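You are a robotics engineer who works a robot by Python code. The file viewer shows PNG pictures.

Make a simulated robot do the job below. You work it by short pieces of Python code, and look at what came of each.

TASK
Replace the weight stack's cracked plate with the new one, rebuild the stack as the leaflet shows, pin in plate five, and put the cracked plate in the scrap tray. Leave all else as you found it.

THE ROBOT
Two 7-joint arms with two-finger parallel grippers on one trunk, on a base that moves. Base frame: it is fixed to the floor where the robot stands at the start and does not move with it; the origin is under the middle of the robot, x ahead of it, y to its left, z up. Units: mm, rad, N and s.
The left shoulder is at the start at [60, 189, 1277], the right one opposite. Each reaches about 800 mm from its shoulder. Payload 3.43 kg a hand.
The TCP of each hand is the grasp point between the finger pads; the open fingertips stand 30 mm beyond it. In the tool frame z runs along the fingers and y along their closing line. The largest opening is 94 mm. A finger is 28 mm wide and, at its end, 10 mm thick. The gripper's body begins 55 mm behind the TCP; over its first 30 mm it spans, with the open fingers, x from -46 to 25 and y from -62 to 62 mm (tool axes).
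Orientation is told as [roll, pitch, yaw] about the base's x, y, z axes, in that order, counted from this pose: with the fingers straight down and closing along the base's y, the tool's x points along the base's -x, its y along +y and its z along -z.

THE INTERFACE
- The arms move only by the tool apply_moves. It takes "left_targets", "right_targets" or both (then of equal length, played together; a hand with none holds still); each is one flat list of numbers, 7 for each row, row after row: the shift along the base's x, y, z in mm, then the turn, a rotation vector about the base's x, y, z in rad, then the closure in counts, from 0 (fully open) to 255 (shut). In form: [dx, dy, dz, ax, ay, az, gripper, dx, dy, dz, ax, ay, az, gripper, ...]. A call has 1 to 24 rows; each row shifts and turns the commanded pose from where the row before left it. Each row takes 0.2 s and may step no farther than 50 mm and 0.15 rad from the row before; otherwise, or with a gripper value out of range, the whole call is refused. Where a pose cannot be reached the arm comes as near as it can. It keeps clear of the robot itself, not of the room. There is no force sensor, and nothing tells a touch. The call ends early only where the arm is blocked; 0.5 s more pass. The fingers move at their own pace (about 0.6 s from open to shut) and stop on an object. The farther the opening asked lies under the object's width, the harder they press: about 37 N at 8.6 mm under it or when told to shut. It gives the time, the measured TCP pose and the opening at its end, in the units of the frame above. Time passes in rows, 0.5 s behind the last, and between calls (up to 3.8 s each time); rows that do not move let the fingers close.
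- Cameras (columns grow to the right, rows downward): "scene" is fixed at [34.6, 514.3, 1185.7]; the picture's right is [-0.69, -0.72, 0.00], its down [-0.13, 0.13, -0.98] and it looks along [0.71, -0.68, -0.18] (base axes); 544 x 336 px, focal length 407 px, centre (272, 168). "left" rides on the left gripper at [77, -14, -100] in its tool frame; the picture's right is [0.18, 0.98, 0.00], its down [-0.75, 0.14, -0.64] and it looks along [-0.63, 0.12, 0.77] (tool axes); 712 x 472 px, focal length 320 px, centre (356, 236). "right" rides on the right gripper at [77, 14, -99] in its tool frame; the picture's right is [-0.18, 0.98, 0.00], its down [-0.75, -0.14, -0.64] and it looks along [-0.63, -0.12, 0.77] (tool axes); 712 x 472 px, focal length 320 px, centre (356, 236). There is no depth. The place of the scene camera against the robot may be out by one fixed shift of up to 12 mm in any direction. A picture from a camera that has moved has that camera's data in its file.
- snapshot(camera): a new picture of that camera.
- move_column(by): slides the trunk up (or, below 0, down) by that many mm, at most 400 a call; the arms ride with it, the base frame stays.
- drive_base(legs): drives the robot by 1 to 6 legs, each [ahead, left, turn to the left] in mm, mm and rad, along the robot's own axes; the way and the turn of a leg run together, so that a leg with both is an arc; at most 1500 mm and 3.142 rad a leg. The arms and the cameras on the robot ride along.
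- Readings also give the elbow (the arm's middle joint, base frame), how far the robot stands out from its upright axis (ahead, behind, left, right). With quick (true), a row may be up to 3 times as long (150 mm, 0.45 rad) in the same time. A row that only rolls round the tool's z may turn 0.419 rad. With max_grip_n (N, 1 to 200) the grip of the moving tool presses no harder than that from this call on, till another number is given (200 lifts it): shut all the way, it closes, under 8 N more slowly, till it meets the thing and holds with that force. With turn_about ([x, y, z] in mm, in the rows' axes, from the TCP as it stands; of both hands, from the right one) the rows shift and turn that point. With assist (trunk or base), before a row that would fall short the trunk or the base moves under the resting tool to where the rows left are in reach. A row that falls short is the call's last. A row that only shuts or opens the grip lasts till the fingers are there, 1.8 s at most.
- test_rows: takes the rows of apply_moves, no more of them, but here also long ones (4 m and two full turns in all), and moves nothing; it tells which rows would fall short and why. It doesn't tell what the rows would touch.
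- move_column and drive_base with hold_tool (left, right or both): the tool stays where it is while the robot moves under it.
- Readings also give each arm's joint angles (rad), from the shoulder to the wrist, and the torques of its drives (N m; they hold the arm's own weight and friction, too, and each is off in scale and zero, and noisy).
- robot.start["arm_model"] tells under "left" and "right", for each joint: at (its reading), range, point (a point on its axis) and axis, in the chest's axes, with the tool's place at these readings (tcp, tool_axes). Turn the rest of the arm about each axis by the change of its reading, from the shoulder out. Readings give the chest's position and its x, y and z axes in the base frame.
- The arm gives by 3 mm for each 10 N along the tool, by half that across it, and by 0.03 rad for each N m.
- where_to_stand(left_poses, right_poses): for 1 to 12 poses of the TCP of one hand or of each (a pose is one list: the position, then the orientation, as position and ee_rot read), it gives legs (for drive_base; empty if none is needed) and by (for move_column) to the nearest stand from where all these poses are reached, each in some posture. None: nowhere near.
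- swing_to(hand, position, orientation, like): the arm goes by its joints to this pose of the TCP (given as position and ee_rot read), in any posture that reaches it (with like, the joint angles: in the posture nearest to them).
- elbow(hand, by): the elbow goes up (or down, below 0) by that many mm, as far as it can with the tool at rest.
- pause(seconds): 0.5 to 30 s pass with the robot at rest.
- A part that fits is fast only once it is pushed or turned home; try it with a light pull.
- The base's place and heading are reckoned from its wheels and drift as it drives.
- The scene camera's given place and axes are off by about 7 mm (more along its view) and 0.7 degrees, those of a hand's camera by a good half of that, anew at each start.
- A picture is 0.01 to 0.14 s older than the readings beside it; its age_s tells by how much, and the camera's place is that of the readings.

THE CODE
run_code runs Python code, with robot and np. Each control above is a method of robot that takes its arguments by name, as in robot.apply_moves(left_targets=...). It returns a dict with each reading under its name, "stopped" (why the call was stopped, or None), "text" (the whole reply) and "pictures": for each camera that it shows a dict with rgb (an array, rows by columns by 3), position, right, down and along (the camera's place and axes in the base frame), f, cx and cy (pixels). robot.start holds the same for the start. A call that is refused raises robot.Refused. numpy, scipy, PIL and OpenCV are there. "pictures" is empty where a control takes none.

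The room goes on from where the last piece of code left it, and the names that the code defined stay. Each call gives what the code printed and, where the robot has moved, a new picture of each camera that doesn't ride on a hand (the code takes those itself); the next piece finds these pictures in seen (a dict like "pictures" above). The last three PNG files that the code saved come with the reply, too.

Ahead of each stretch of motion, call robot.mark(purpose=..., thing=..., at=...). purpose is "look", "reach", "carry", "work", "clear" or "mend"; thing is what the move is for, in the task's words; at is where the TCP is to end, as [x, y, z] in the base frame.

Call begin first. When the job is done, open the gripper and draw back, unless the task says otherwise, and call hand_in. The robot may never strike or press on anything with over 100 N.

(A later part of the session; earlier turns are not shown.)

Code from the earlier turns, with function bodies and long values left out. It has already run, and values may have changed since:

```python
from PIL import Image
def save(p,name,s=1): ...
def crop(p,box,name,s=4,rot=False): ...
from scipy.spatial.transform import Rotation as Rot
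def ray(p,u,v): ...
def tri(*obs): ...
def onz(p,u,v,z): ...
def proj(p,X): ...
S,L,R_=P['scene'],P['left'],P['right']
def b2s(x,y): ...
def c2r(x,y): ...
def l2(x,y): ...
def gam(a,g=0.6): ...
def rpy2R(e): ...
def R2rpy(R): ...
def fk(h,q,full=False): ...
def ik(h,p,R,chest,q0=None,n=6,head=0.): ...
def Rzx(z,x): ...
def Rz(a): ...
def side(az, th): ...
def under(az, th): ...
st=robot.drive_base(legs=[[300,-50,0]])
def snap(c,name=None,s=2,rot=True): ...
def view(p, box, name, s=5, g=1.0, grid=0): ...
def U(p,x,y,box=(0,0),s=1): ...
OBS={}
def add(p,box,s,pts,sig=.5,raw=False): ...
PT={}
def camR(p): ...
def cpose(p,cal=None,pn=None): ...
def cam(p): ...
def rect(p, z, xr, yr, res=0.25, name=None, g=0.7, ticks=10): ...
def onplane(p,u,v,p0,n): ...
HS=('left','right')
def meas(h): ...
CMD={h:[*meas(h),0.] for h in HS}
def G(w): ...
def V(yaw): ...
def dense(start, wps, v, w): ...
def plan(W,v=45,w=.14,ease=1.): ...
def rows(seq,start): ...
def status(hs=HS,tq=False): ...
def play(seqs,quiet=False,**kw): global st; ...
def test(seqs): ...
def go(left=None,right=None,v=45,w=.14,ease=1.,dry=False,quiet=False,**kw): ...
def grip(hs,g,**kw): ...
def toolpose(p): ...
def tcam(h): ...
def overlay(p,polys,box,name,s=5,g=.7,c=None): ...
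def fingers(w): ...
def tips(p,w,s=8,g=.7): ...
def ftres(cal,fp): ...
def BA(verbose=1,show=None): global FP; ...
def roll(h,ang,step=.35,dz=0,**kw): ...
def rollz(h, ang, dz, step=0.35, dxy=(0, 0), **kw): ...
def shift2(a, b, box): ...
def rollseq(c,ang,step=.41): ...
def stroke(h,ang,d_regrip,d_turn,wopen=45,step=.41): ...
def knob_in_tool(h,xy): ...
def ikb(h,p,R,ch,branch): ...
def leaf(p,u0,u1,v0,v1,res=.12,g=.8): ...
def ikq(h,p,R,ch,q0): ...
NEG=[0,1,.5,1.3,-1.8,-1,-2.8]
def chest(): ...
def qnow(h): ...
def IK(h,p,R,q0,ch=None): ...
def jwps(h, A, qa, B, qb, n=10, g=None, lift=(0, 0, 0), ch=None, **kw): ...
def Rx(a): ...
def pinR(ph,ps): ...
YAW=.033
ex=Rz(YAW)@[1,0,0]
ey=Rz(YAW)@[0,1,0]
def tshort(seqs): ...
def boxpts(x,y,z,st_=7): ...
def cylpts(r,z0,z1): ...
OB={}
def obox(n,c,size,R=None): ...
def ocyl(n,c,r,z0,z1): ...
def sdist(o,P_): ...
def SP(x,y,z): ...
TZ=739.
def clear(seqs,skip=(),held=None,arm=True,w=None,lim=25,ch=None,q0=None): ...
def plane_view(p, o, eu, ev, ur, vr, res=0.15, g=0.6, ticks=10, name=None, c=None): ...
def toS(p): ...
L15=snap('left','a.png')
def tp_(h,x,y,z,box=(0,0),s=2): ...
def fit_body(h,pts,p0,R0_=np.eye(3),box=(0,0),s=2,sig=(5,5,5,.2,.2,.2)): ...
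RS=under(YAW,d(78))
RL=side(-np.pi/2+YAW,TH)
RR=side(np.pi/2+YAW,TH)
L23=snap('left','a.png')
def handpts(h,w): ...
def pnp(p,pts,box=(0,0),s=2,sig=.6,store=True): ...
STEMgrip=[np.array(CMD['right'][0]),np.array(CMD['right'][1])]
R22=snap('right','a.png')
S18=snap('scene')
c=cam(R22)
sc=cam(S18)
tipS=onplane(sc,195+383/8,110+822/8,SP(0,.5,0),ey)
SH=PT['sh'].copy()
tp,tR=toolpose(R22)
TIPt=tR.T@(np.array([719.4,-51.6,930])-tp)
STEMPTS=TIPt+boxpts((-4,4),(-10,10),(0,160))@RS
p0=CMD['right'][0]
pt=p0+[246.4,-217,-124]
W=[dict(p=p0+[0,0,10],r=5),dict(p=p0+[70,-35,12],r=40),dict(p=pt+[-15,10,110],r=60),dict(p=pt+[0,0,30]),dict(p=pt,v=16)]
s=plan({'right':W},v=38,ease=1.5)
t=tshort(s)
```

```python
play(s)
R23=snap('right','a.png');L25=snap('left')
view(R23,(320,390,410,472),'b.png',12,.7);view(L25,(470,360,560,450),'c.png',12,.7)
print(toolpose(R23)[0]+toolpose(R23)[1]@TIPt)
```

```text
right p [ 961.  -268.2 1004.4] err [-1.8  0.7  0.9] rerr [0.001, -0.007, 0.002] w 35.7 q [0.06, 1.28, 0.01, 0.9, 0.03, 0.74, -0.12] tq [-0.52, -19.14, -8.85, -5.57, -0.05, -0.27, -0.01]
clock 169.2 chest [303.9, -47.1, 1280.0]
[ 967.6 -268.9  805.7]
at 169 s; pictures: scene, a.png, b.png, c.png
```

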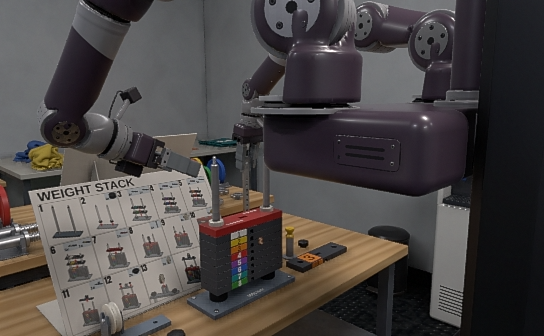

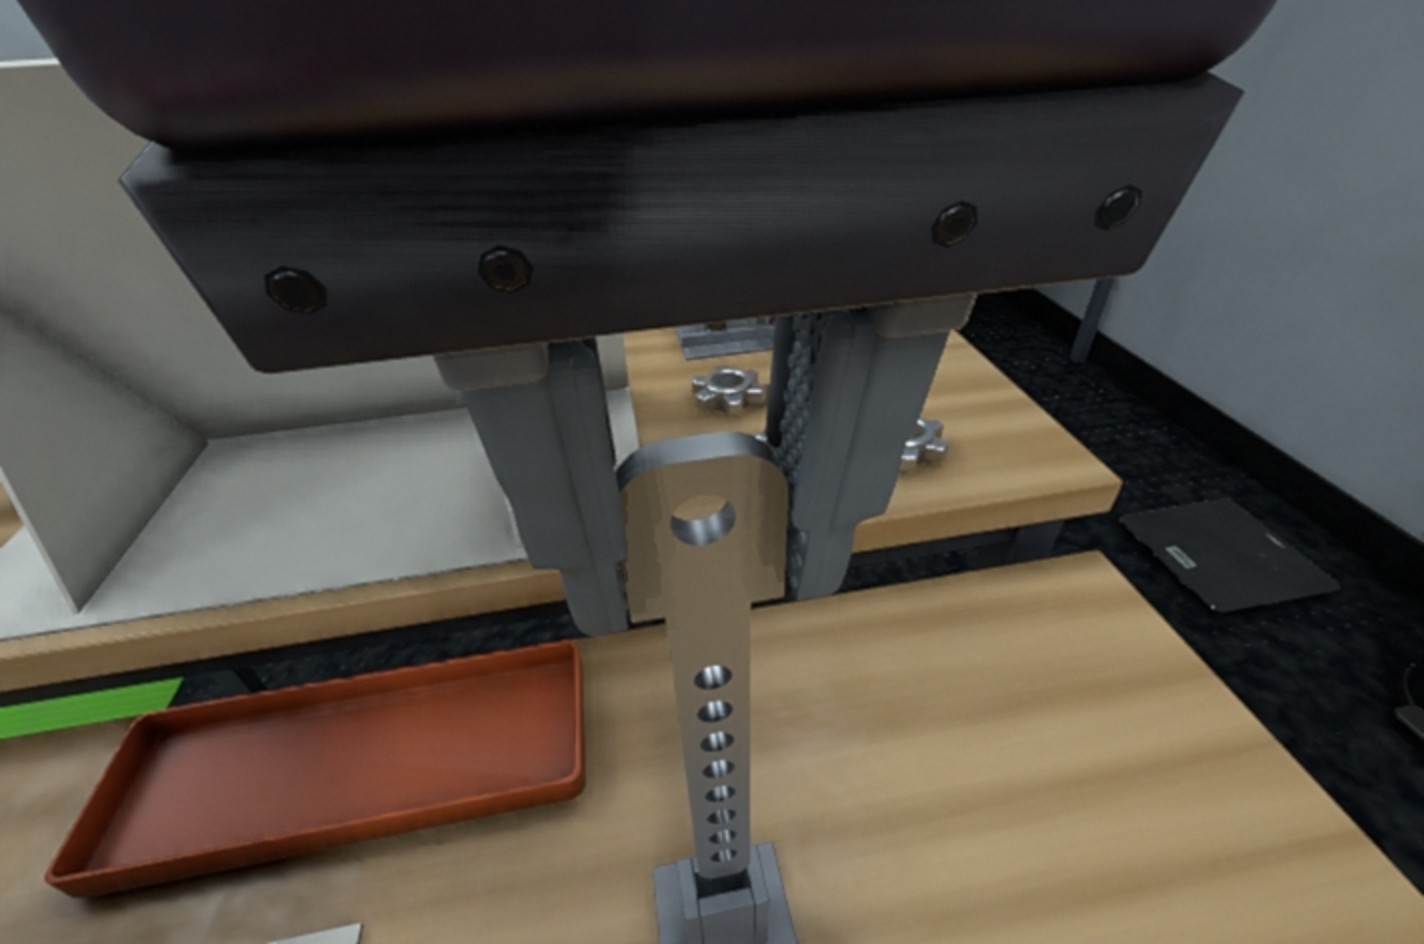

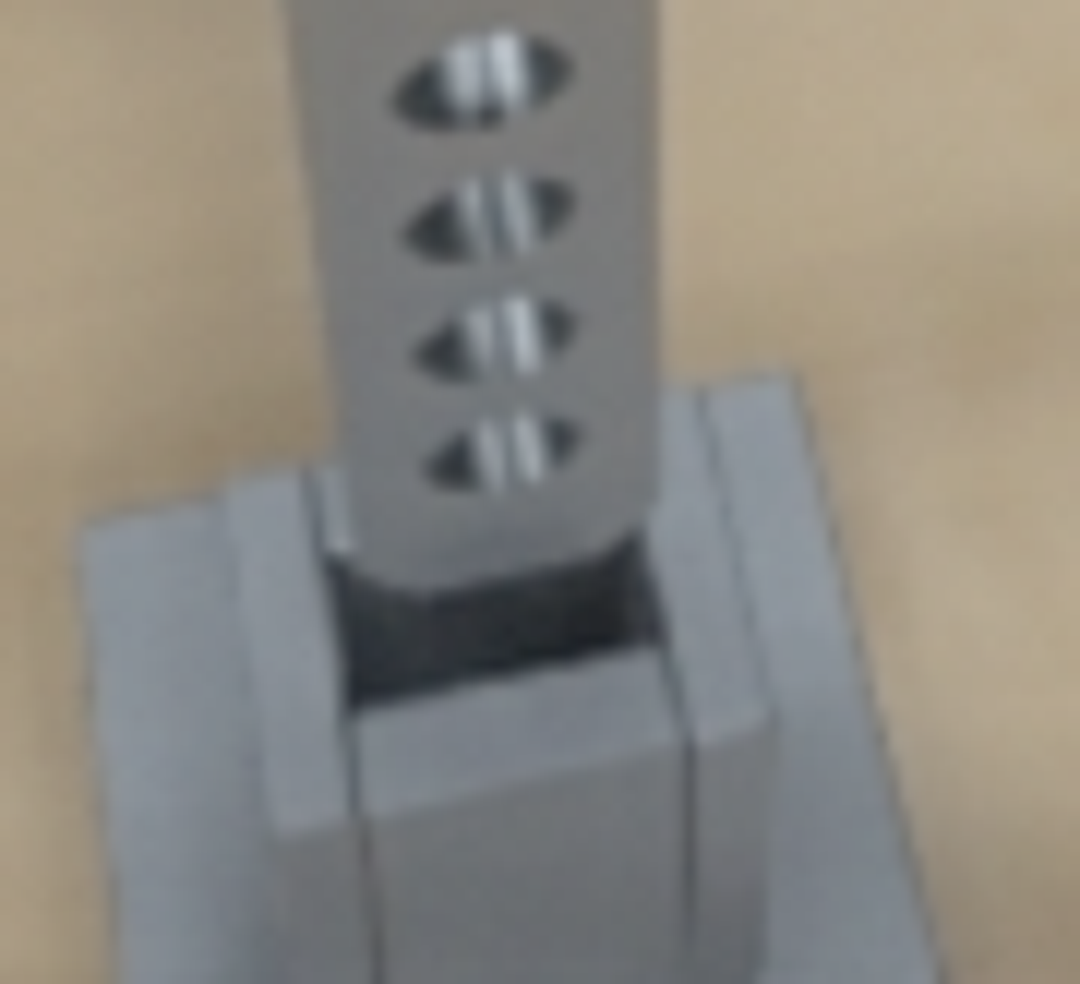

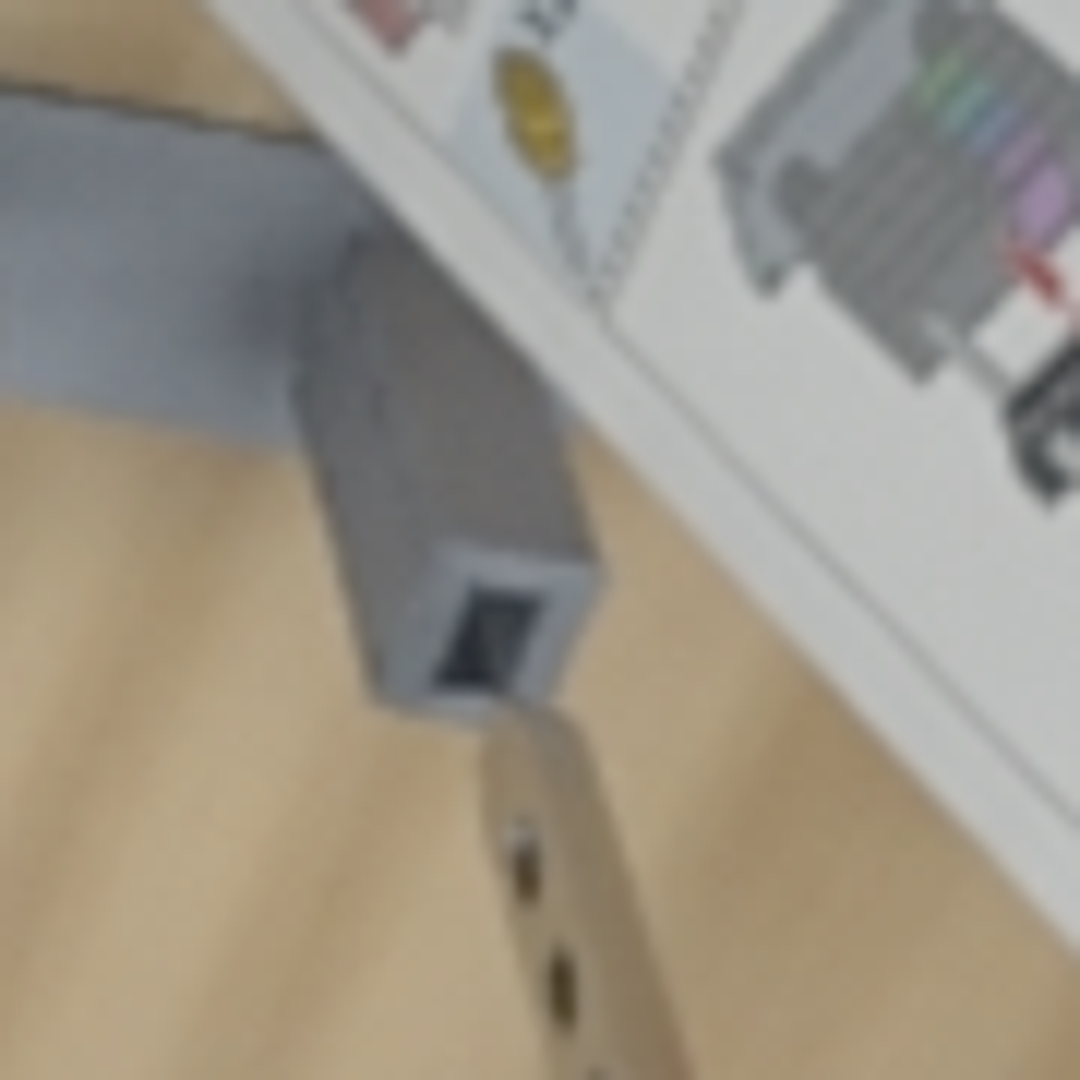

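```python
c=cam(R23);tp,tR=toolpose(R23);tip=tp+tR@TIPt
f1=onz(*U(c,355,712,(320,390),12),SH[2]);f2=onz(*U(c,660,645,(320,390),12),SH[2]);b1=onz(*U(c,329,555,(320,390),12),SH[2])
print('slot front',f1,f2,'back-left',b1,'centre',(f1+f2)/2+4.9*ex,'tip',tip)
cl=cam(L25)
sl=onz(*U(cl,490,637,(470,360),12),SH[2]);print('left cam slot',sl)
for xy in [(490,715),(575,725),(480,770),(630,880),(690,1075),(548,1075),(527,865),(561,988)]: print(xy,onplane(*U(cl,*xy,(470,360),12),[0,sl[1]+10,0],[0,1,0]),onplane(*U(cl,*xy,(470,360),12),[0,sl[1]-10,0],[0,1,0]),onplane(*U(cl,*xy,(470,360),12),[0,sl[1],0],[0,1,0]))
```

```text
slot front [ 961.1 -258.7  794.3] [ 961.6 -279.2  794.3] back-left [ 970.6 -258.2  794.3] centre [ 966.2 -268.8  794.3] tip [ 967.6 -268.9  805.7]
left cam slot [ 965.6 -269.5  794.3]
(490, 715) [ 957.1 -259.5  814.4] [ 967.7 -279.5  798. ] [ 962.4 -269.5  806.2]
(575, 725) [ 968.  -259.5  813.1] [ 979.1 -279.5  796.7] [ 973.6 -269.5  804.9]
(480, 770) [ 953.7 -259.5  822.7] [ 964.2 -279.5  806.7] [ 958.9 -269.5  814.7]
(630, 880) [ 968.8 -259.5  833.4] [ 980.  -279.5  817.8] [ 974.4 -269.5  825.6]
(690, 1075) [ 968.7 -259.5  857.1] [ 979.8 -279.5  842.6] [ 974.2 -269.5  849.8]
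(548, 1075) [ 951.3 -259.5  861.1] [ 961.7 -279.5  846.8] [ 956.5 -269.5  853.9]
(527, 865) [ 956.2 -259.5  834.5] [ 966.8 -279.5  819. ] [ 961.5 -269.5  826.7]
(561, 988) [ 956.  -259.5  849.7] [ 966.6 -279.5  835. ] [ 961.3 -269.5  842.4]
at 169 s; pictures: none, as the robot has not moved
```

```python
STEMabove=[np.array(CMD['right'][0]),np.array(CMD['right'][1])]
go(right=[dict(p=CMD['right'][0]+[-.4,0,-22])],v=6)
R24=snap('right');L26=snap('left')
view(R24,(320,390,410,472),'b.png',12,.7);view(L26,(470,360,560,450),'c.png',12,.7)
```

```text
right p [ 961.4 -270.1  981.8] err [-1.  -1.2  0.3] rerr [-0.001, -0.005, 0.002] w 35.7 q [0.06, 1.34, 0.01, 0.86, 0.03, 0.72, -0.12] tq [-0.8, -19.49, -8.79, -5.31, 0.02, -0.56, -0.02]
clock 170.7 chest [303.8, -47.1, 1280.0]
at 171 s; pictures: scene, b.png, c.png
```

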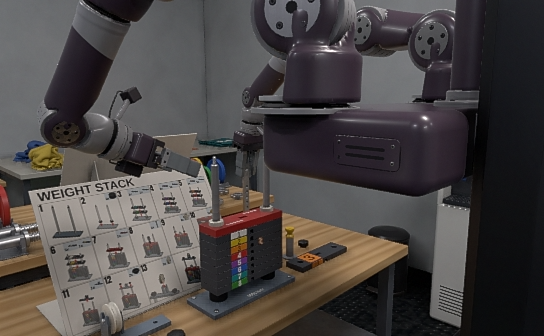

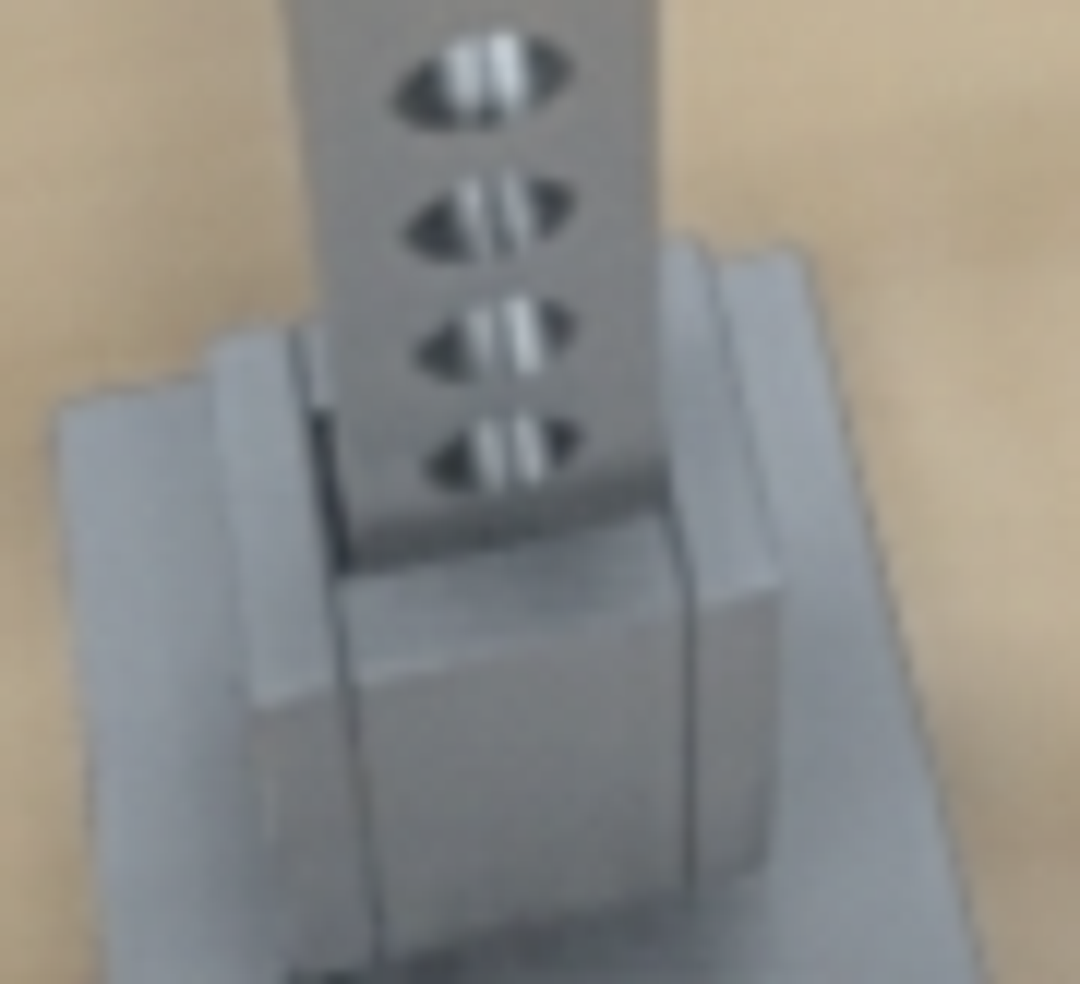

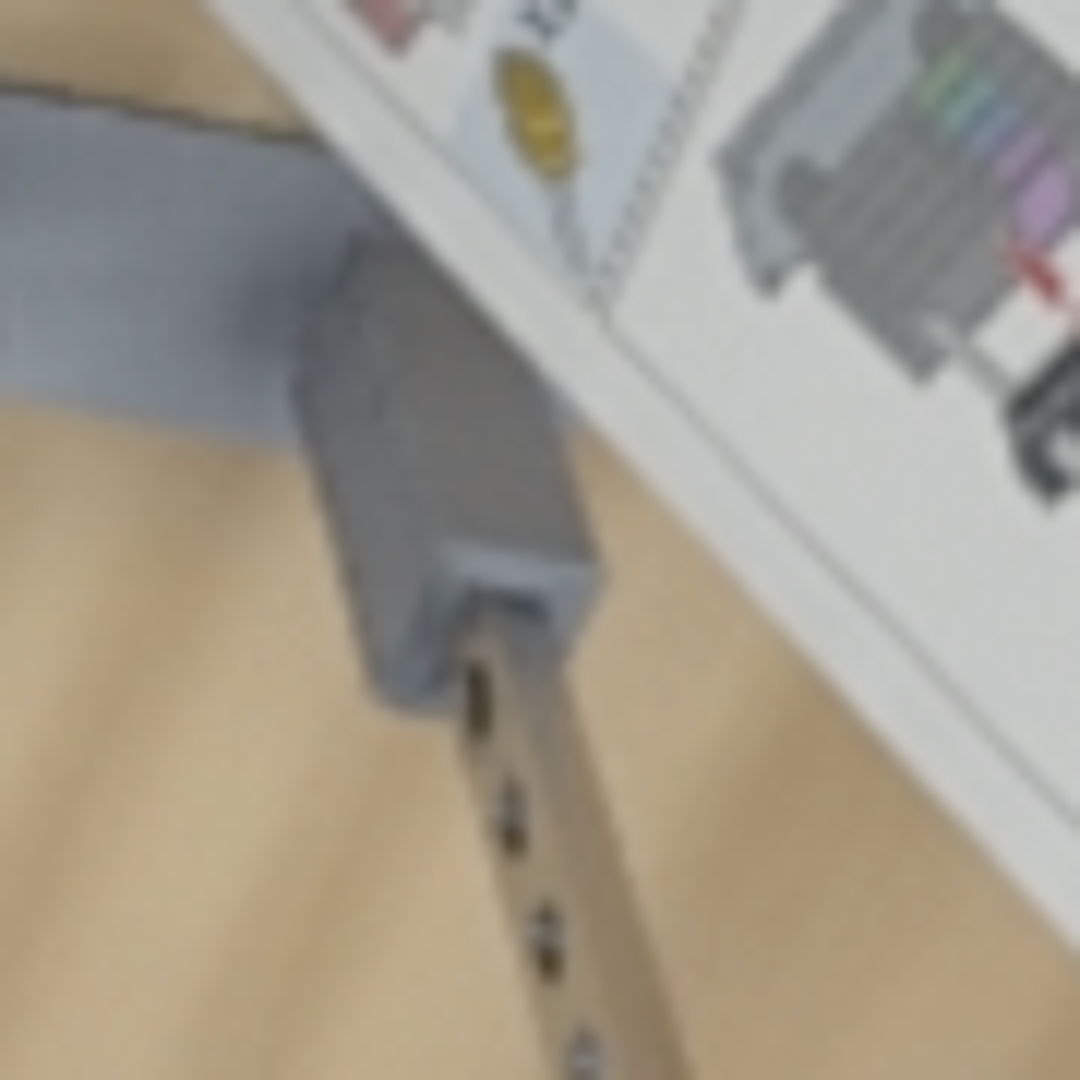

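```python
go(right=[dict(p=CMD['right'][0]+[0,.5,-34]),dict(p=CMD['right'][0]+[0,.6,-41],v=5)],v=14)
STEMhold=[np.array(CMD['right'][0]),np.array(CMD['right'][1])]
R25=snap('right')
robot.mark(purpose="clear",thing="stem",at=[900,-300,1020])
grip('right',G(58))
R26=snap('right','a.png')
Image.fromarray(np.hstack([np.array(view(p,(280,200,430,472),None,4,.7)) for p in (R25,R26)])).save('b.png')
```

```text
right p [ 960.3 -268.4  941.1] err [-2.1 -0.1  0.6] rerr [0.002, -0.005, 0.002] w 35.7 q [0.06, 1.46, 0.0, 0.77, 0.03, 0.7, -0.12] tq [-0.51, -18.98, -8.03, -4.68, -0.02, -0.48, 0.0]
clock 171.8 chest [303.7, -47.0, 1280.1]
right p [ 960.2 -268.   941.1] err [-2.2  0.3  0.6] rerr [0.002, -0.005, 0.002] w 58.1 q [0.06, 1.46, 0.0, 0.77, 0.03, 0.7, -0.12] tq [-0.33, -18.35, -7.87, -4.49, 0.0, -0.28, -0.05]
clock 172.4 chest [303.5, -46.9, 1280.1]
at 172 s; pictures: scene, a.png, b.png
```

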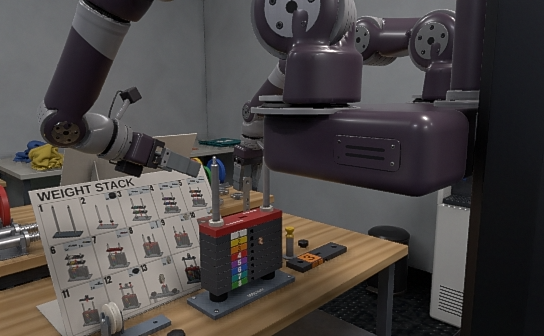

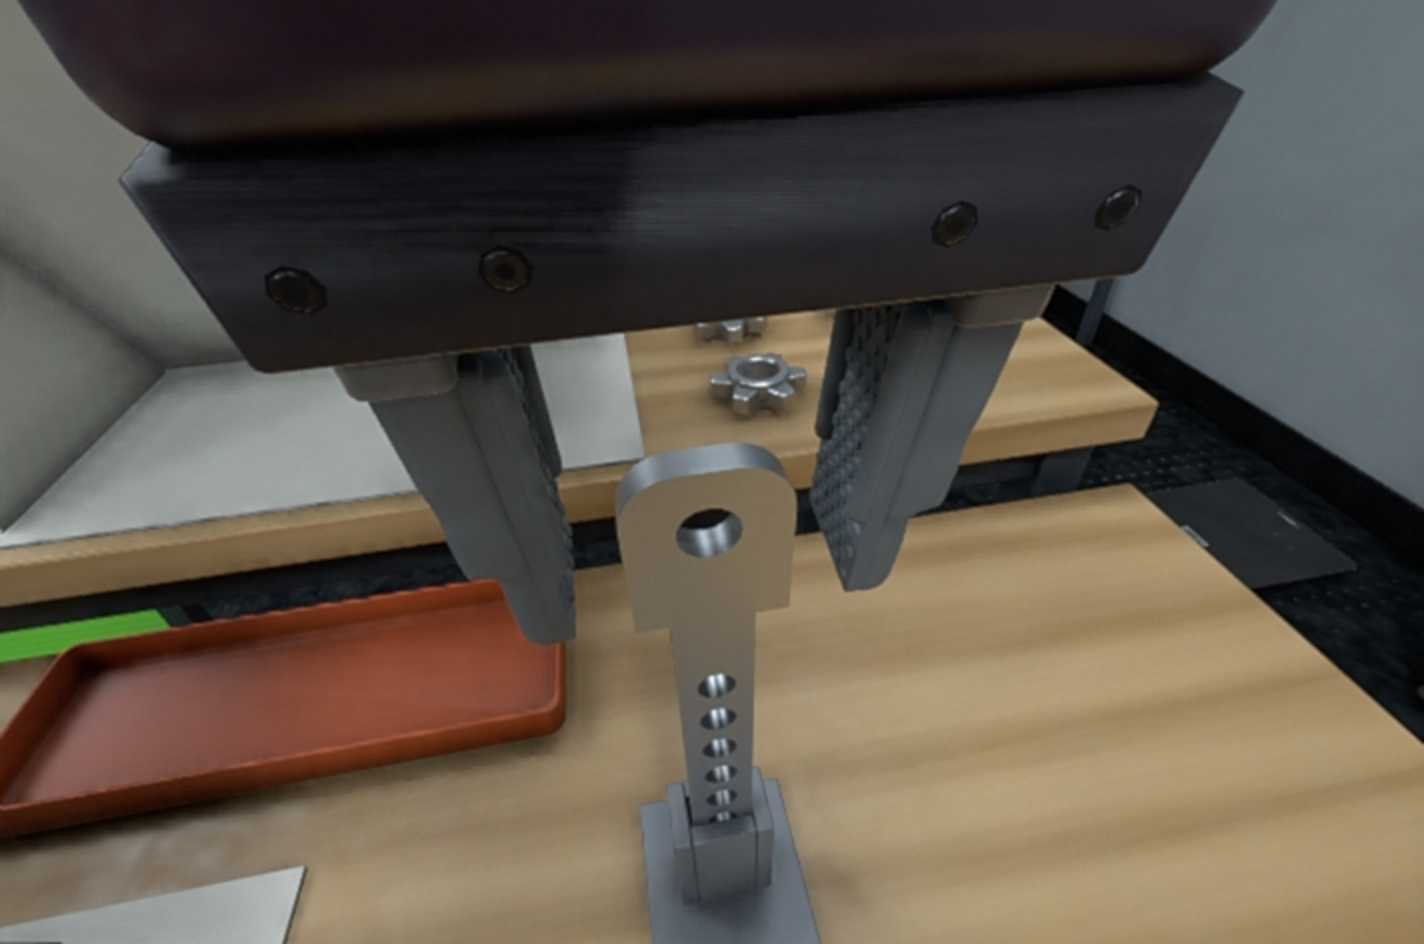

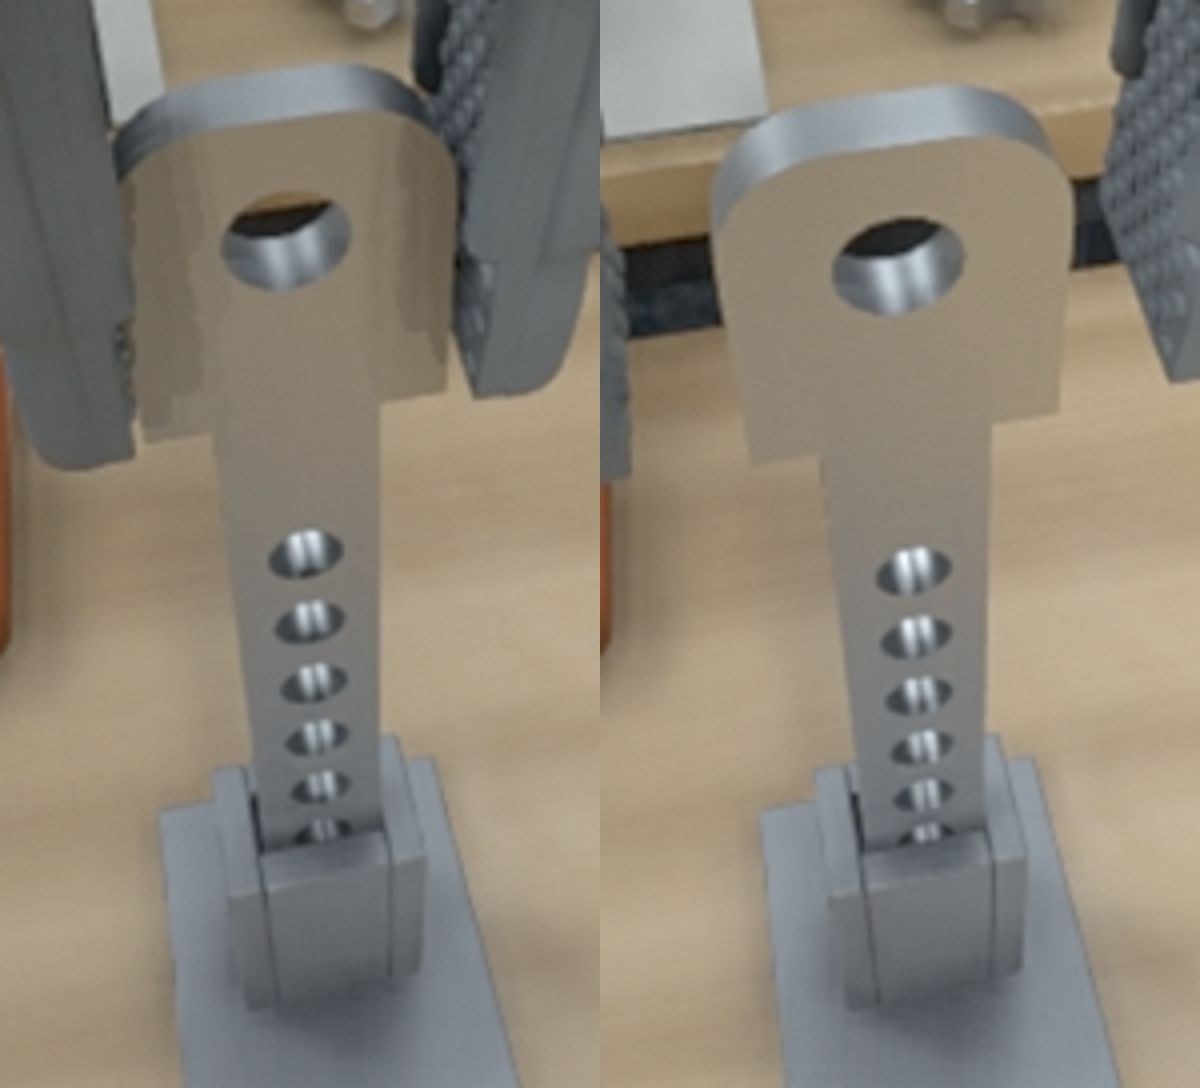

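```python
obox('stem',[964,-269,845],(12,38,205))
ocyl('rodL',SP(0,75,0),7.8,750,1066);ocyl('rodR',SP(0,-75,0),7.8,750,1066);obox('plates',SP(0,0,(777+920)/2),(58,200,143));ocyl('bushL',SP(0,75,0),16,919,928);ocyl('bushR',SP(0,-75,0),16,919,928)
go(right=[dict(p=CMD['right'][0]+[-12,0,55],v=28,r=20),dict(p=CMD['right'][0]+[-60,-5,85])],quiet=True)
A=(CMD['right'][0],CMD['right'][1]);qa=qnow('right');B=(SP(0,-185,1065),RR);qb=IK('right',*B,NEG);print(np.round(qa,2).tolist(),np.round(qb,2).tolist())
WR=jwps('right',A,qa,B,qb,n=20,lift=(-30,-50,0),g=G(76))
s=plan({'right':WR},w=.26,ease=2);clear(s,lim=50)
print(tshort(s))
```

```text
[0.08, 0.96, 0.18, 1.27, 0.05, 0.51, -0.15] [0.47, 0.85, 0.48, 1.44, -2.19, -1.33, -2.81]
right 20 rows; near: {} ik 0.0 [0.47, 0.88, 0.42, 1.48, -2.18, -1.33, -2.81]
every row is in reach
at 174 s; pictures: scene
```

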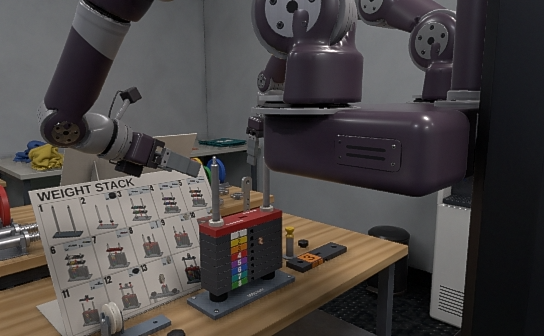

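```python
robot.mark(purpose="reach",thing="cracked plate",at=SP(0,-185,940).tolist())
play(s,quick=True)
R27=snap('right','a.png')
before={h:meas(h)[0] for h in HS}
robot.mark(purpose="reach",thing="top plate",at=SP(0,175,940).tolist())
st=robot.move_column(by=-125);print(st['stopped'])
for h in HS:
    CMD[h][0]=CMD[h][0]+[0,0,-125];print(meas(h)[0]-before[h])
status(HS,True)
L27=snap('left','b.png');R28=snap('right','c.png')
```

```text
right p [ 723.4 -236.2 1065.7] err [-2.1 -0.   0.7] rerr [-0.005, 0.0, 0.005] w 75.9 q [0.46, 0.9, 0.35, 1.54, -2.18, -1.32, -2.82] tq [-0.01, -13.69, -5.75, -1.75, 0.51, -1.13, 0.01]
clock 178.3 chest [303.3, -48.3, 1281.1]
None
[  -1.3    0.1 -124.8]
[  -0.5    0.3 -123.8]
left p [708.3 124.6 941.2] err [-4.   1.7  1.2] rerr [0.004, 0.001, -0.004] w 75.4 q [0.46, 0.37, 1.42, 0.78, -2.16, -1.42, -2.62] tq [-0.35, -7.16, -6.48, -4.08, 0.51, -1.22, -0.09]
right p [ 722.9 -235.9  941.9] err [-2.6  0.3  1.9] rerr [-0.004, 0.003, 0.003] w 75.9 q [0.47, 0.91, 0.35, 1.53, -2.18, -1.32, -2.83] tq [-0.44, -14.07, -5.67, -1.92, 0.31, -1.23, -0.01]
clock 181.0 chest [303.5, -47.9, 1157.8]
at 181 s; pictures: scene, a.png, b.png, c.png
```

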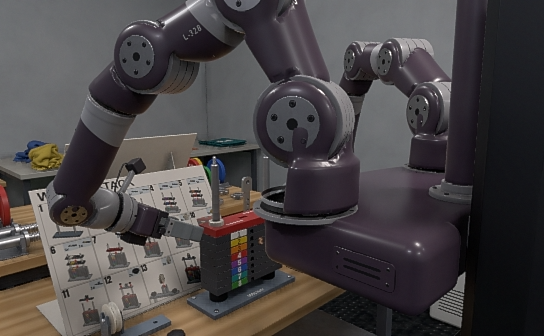

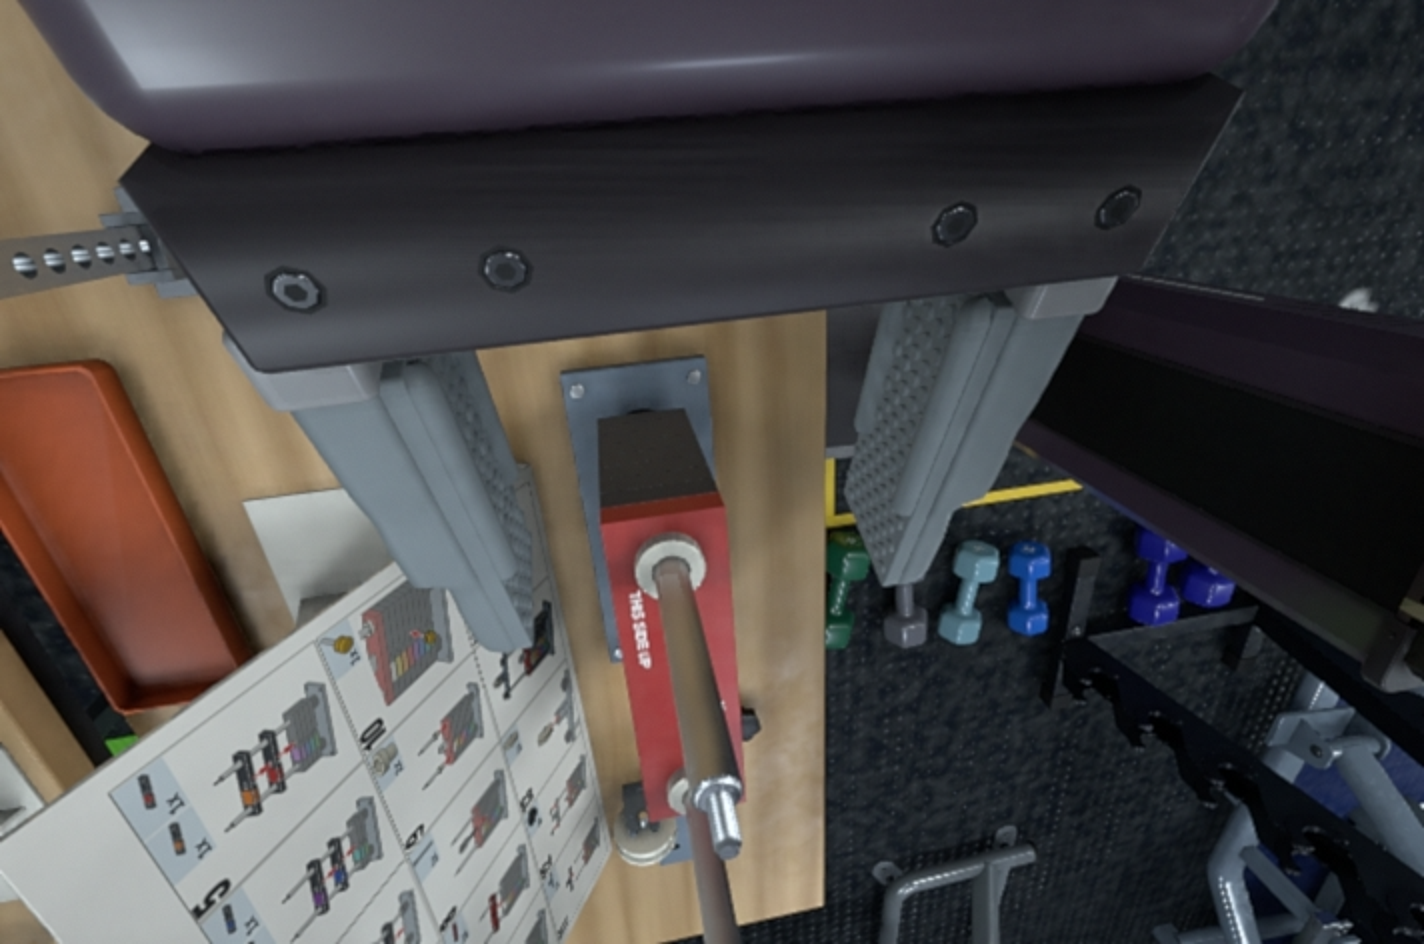

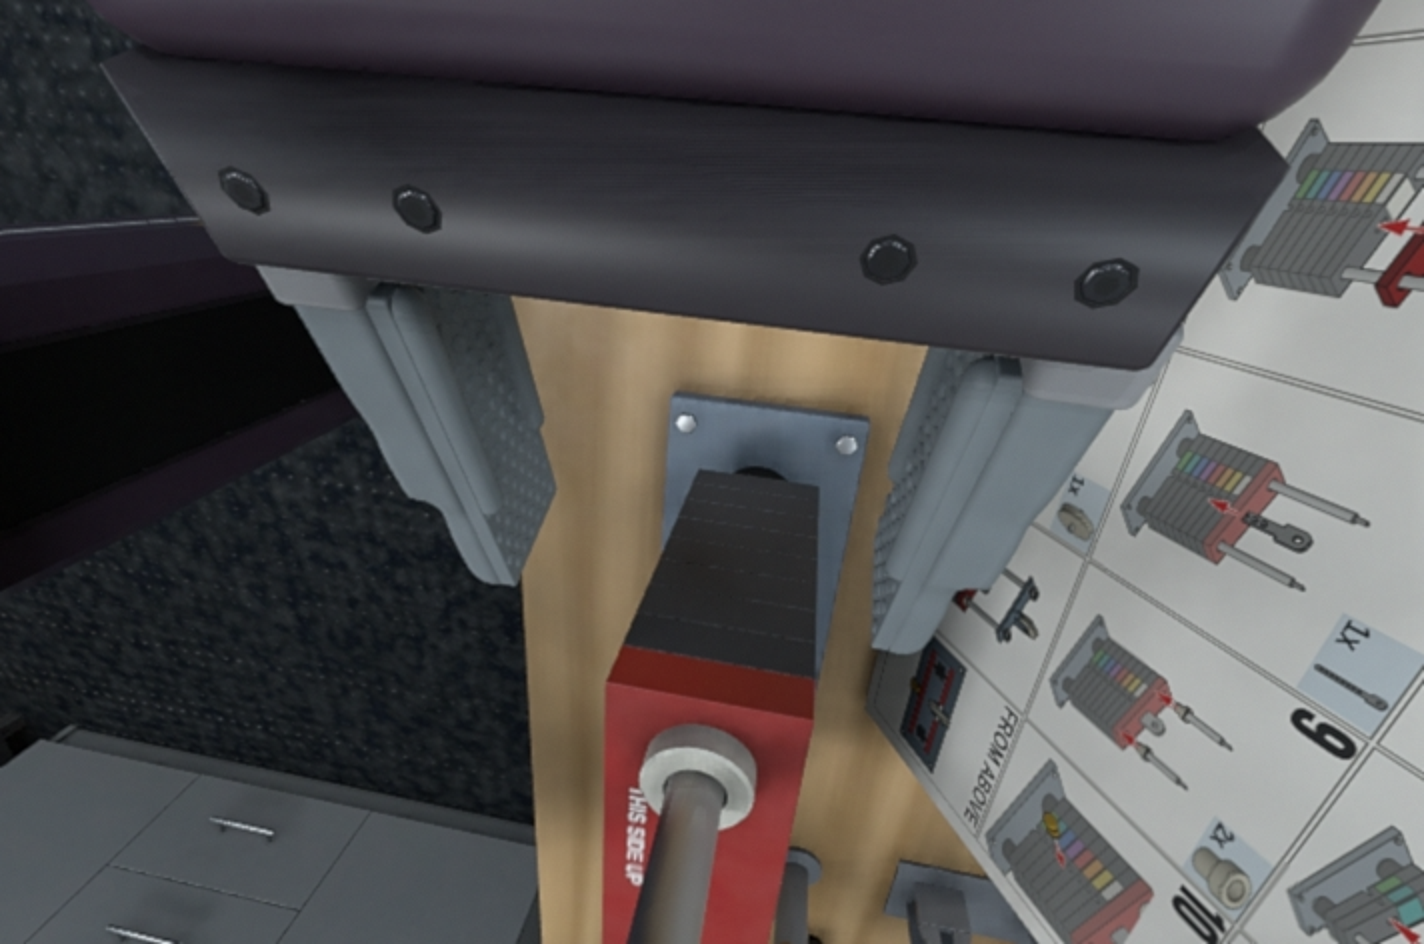

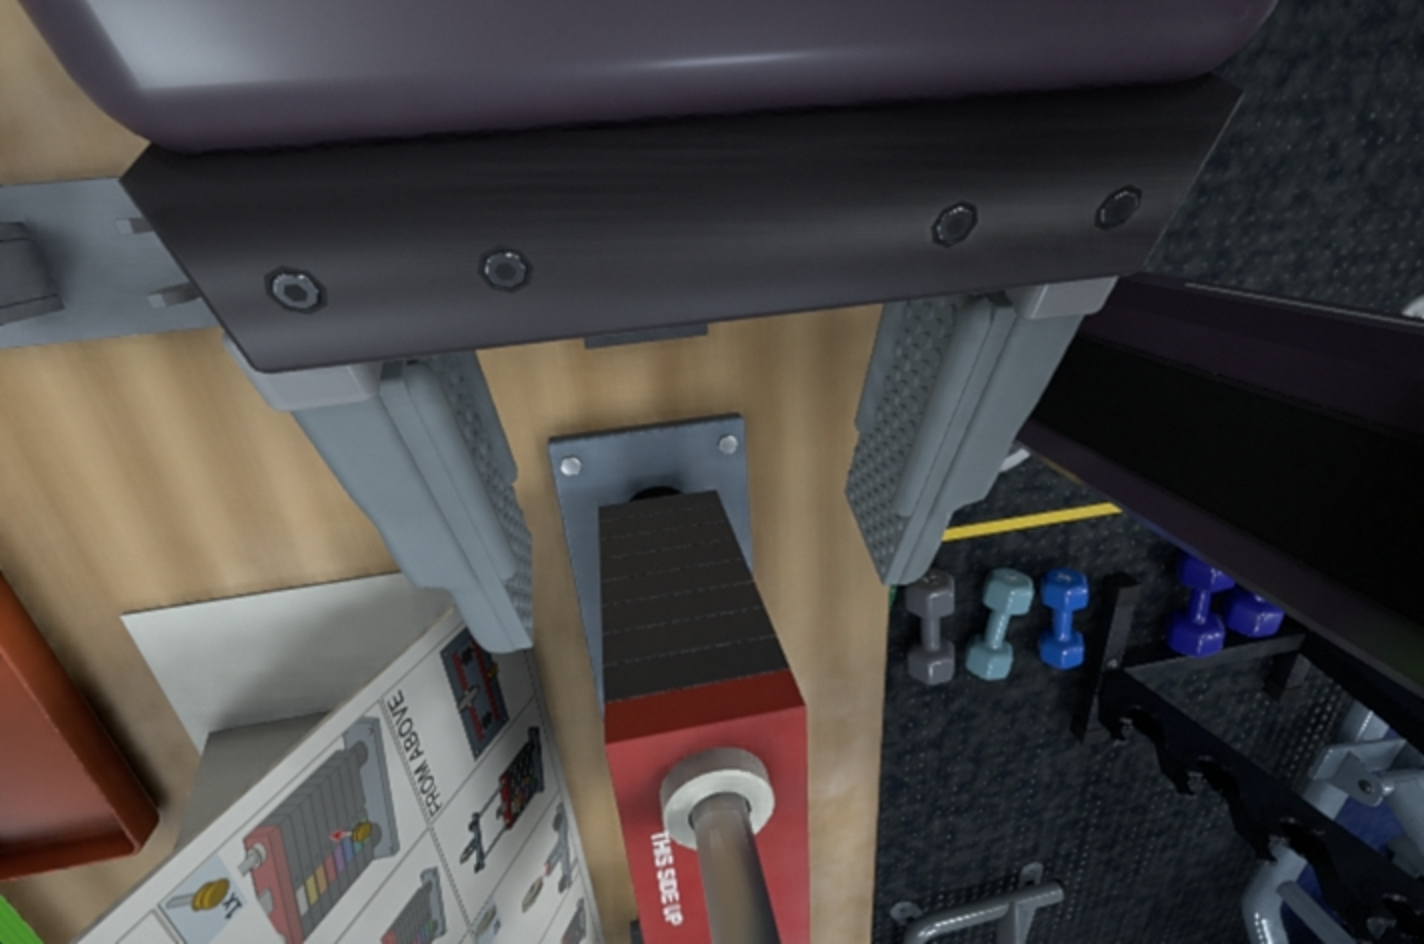

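```python
add(L27,(0,0),2,{'sFL':(686,423),'sBL':(846,444),'redFL':(607,683),'redBL':(812,719),'botFL':(699,470),'botBL':(819,486),'baseFL':(675,394),'hp1':(900,860)},.6)
add(R28,(0,0),2,{'sBR':(570,465),'sFR':(728,443),'redBR':(606,744),'redFR':(806,705),'botBR':(599,507),'botFR':(716,491)},.6)
add(R27,(0,0),2,{'sBR':(576,390),'sFR':(695,377),'redBR':(602,524),'redFR':(724,504),'botBR':(598,419),'botFR':(685,409),'bushR':(670,571),'studR':(730,851),'redBL':(648,820)},.6)
BA(show=['redFL','redBL','redFR','redBR','botFL','botBL','botFR','botBR','bushL','bushR','studL','studR'])
for n in ('redFL','redFR','redBL','redBR','botFL','botFR','botBL','botBR','bushL','bushR','studL','studR'): print(n,toS(PT[n]))
print(toolpose(L27)[0]-CMD['left'][0],toolpose(R28)[0]-CMD['right'][0],np.round(Rot.from_matrix(toolpose(L27)[1]@RL.T).as_rotvec(),4).tolist(),np.round(Rot.from_matrix(toolpose(R28)[1]@RR.T).as_rotvec(),4).tolist())
```

```text
0 left rms 0.29 [] [-0.2161, -0.4515, -0.0358, -0.0012, 0.0009, -0.0]
1 right rms 0.34 [] [1.2082, 0.5233, 0.4675, -0.0011, 0.0008, 0.0008]
2 scene rms 0.39 [('n2', [-1.4, -0.2])] 0
4 right rms 0.27 [] [-0.2793, -0.0537, 0.1473, 0.0004, -0.0007, -0.0]
3 left rms 0.55 [('redFL', [0.1, -1.3]), ('lab2', [-0.0, -1.4])] [0.3296, 0.0626, -0.0904, -0.0001, 0.0, -0.0002]
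5 left rms 0.46 [('barFL', [1.3, -0.2])] [0.1033, 0.9957, -0.1354, -0.0002, -0.0002, 0.0013]
8 left rms 0.36 [] [-0.453, 0.1899, 0.7096, -0.0004, -0.0022, 0.0004]
24 left rms 0.19 [] [-0.275, 0.1755, 0.2546, -0.0001, -0.0003, 0.0001]
28 right rms 0.30 [] [0.4707, -1.2113, 0.0398, 0.0002, 0.0001, 0.0004]
36 right rms 0.31 [] [0.6802, -0.1854, 1.5968, 0.0005, 0.0005, -0.0002]
31 right rms 0.47 [] [-0.0527, 0.0716, 0.0117, 0.0002, -0.0001, 0.0004]
39 right rms 0.29 [] [-1.0622, 0.1263, -0.8712, 0.0001, 0.0006, -0.0013]
43 right rms 0.19 [] [-0.4346, 0.9106, 0.2392, -0.0008, -0.0008, 0.0008]
49 right rms 0.27 [] [0.0287, 0.2039, -0.3774, 0.0001, -0.0003, 0.0008]
65 left rms 0.66 [('redFL', [1.5, 1.0]), ('sh', [-0.3, -1.7])] [1.0177, 0.3258, -0.2014, 0.0002, 0.0004, 0.0008]
69 right rms 0.53 [] [0.0039, 0.7588, 0.3911, -0.0008, -0.0003, -0.0003]
54 left rms 0.44 [] [1.14, -0.7206, -0.2487, 0.001, 0.0007, 0.0001]
78 left rms 0.59 [('baseFL', [1.8, -1.1])] [0.9503, 0.4117, -0.2264, 0.0005, 0.0011, -0.0002]
79 right rms 0.28 [] [-0.0902, -0.4371, 0.0556, 0.0003, 0.0001, -0.0003]
77 right rms 0.41 [] [1.1873, -0.4064, -0.0129, 0.0003, 0.0004, -0.0001]
left [-1.4908, -1.1979, 5.1257, 0.0083, -0.0084, -0.002]
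right [-1.065, -1.5579, 2.0759, 0.0017, -0.0055, 0.0007]
scene [-0.7301, -3.3864, 1.5433, 0.0061, 0.001, 0.0061]
stand [-3.6065, 1.7975, -0.0013]
finger [13.6, 29.79, 0.83] [-1.3 -0.   1.5 -0.2 -0.7  0.6 -0.3  3.6 -0.4 -0.9  0.1  0.8  0.2 -1.2 -0.2 -1.5  0.4  1.   0.5 -0.6  1.6  0.2 -0.  -0.7 -1.6  0.9 -1.5 -1.2  0.9  0.8  0.1
 -0.3  1.7]
botBL [744.3  48.4 776.8] [0.4 0.6 1.7]
botBR [ 750.3 -149.5  776.3] [0.6 3.2 7. ]
botFL [687.4  46.5 777.2] [0.4 0.4 0.6]
botFR [ 693.8 -151.5  777.1] [0.4 0.4 0.6]
bushL [717.   23.3 927.6] [0.4 0.4 0.7]
bushR [ 722.  -126.5  927.6] [0.4 0.4 0.7]
redBL [744.2  48.6 919.3] [0.3 0.4 0.5]
redBR [ 750.4 -150.3  920.1] [0.3 0.3 0.5]
redFL [687.3  46.9 920. ] [0.4 0.4 0.6]
redFR [ 693.5 -152.1  919.2] [0.3 0.3 0.5]
studL [ 716.7   24.  1064.9] [0.5 0.6 0.7]
studR [ 721.5 -126.3 1065.8] [0.4 0.5 0.6]
redFL [-28.8  99.2 920. ]
redFR [-29.2 -99.9 919.2]
redBL [ 28.1  99.1 919.3]
redBR [  27.7 -100.   920.1]
botFL [-28.7  98.8 777.2]
botFR [-28.9 -99.3 777.1]
botBL [ 28.1  98.8 776.8]
botBR [ 27.6 -99.1 776.3]
bushL [  0.1  74.6 927.6]
bushR [  0.1 -75.2 927.6]
studL [  -0.2   75.4 1064.9]
studR [  -0.4  -75.  1065.8]
[-3.1  1.5  0.8] [-2.4 -0.9  0.5] [0.0025, 0.0, -0.0028] [-0.0022, 0.0026, 0.0034]
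at 181 s; pictures: none, as the robot has not moved
```

```python
ZB={'red':904.2,'p1':888.4,'p2':872.5,'p3':856.6}
OFF={'left':np.array([-3.1,1.5,.8]),'right':np.array([-2.4,-.9,.5])}
GY,GZ=46.3,2.3+25.4
tcpRed=SP(-.5,GY,ZB['red']+GZ)
PILE=np.array([646.,305,0]);pileT=PILE+ey*GY+[0,0,TZ+GZ]
PLATEPTS={'left':(boxpts((-29,29),(-100,100),(0,16))-[0,GY,GZ])@Rz(YAW).T@RL,'right':(boxpts((-29,29),(-100,100),(0,16))-[0,-GY,GZ])@Rz(YAW).T@RR}
W=[dict(p=tcpRed-OFF['left'],v=25)]
s=plan({'left':W});clear(s);print(tshort(s))
up=tcpRed+[0,0,175]
W2=W+[dict(p=up),dict(p=up+[-40,200,5],r=80),dict(p=pileT+[0,0,120],r=60),dict(p=pileT)]
s=plan({'left':W2});print(tshort(s));clear(s,held=PLATEPTS['left'],skip=(('held','plates'),('held','rodL'),('held','rodR'),('held','bushL'),('held','bushR')))
```

```text
left 7 rows; near: {'camera/rodL': (1.9, 7), 'body/rodL': (2.3, 7), 'finger/plates': (6.5, 7), 'body/plates': (10.7, 7), 'body/bushL': (14.4, 7), 'finger/bushL': (19.6, 7)} ik 0.0 [0.11, 0.3, 1.51, 0.82, -1.85, -1.23, -2.61]
every row is in reach
every row is in reach
left 24 rows; near: {'held/table': (0.0, 24), 'camera/rodL': (1.9, 6), 'body/rodL': (2.3, 6), 'finger/table': (2.3, 24), 'finger/plates': (6.5, 6), 'body/table': (9.7, 24), 'body/plates': (12.3, 6), 'finger/bar': (15.3, 24), 'body/bushL': (16.0, 6), 'finger/bushL': (19.7, 6), 'held/knobL': (21.2, 24)} ik 0.0 [0.96, 1.67, 0.49, 0.22, -2.56, -1.77, -2.71]
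at 181 s; pictures: scene
```

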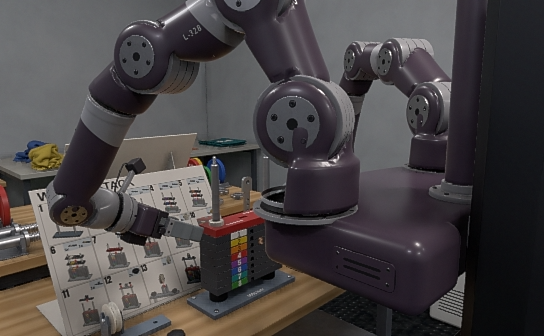

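```python
GY=47.5;tcpRed=SP(-.5,GY,ZB['red']+GZ)
robot.mark(purpose="reach",thing="top plate",at=tcpRed.tolist())
go(left=[dict(p=tcpRed-OFF['left']+ey*30,v=28),dict(p=tcpRed-OFF['left'],v=14)])
L28=snap('left','a.png');S19=snap('scene');view(S19,(150,150,270,270),'b.png',9,.7)
print(toS(toolpose(L28)[0]))
```

```text
left p [716.1  -3.8 931.8] err [-4.3  1.5  0.7] rerr [0.006, 0.001, -0.004] w 75.4 q [0.12, 0.32, 1.49, 0.86, -1.86, -1.22, -2.64] tq [0.17, -7.0, -5.93, -4.02, 0.52, -1.36, -0.08]
clock 182.9 chest [302.9, -46.7, 1164.9]
[  0.3  47.2 930.6]
at 183 s; pictures: scene, a.png, b.png
```

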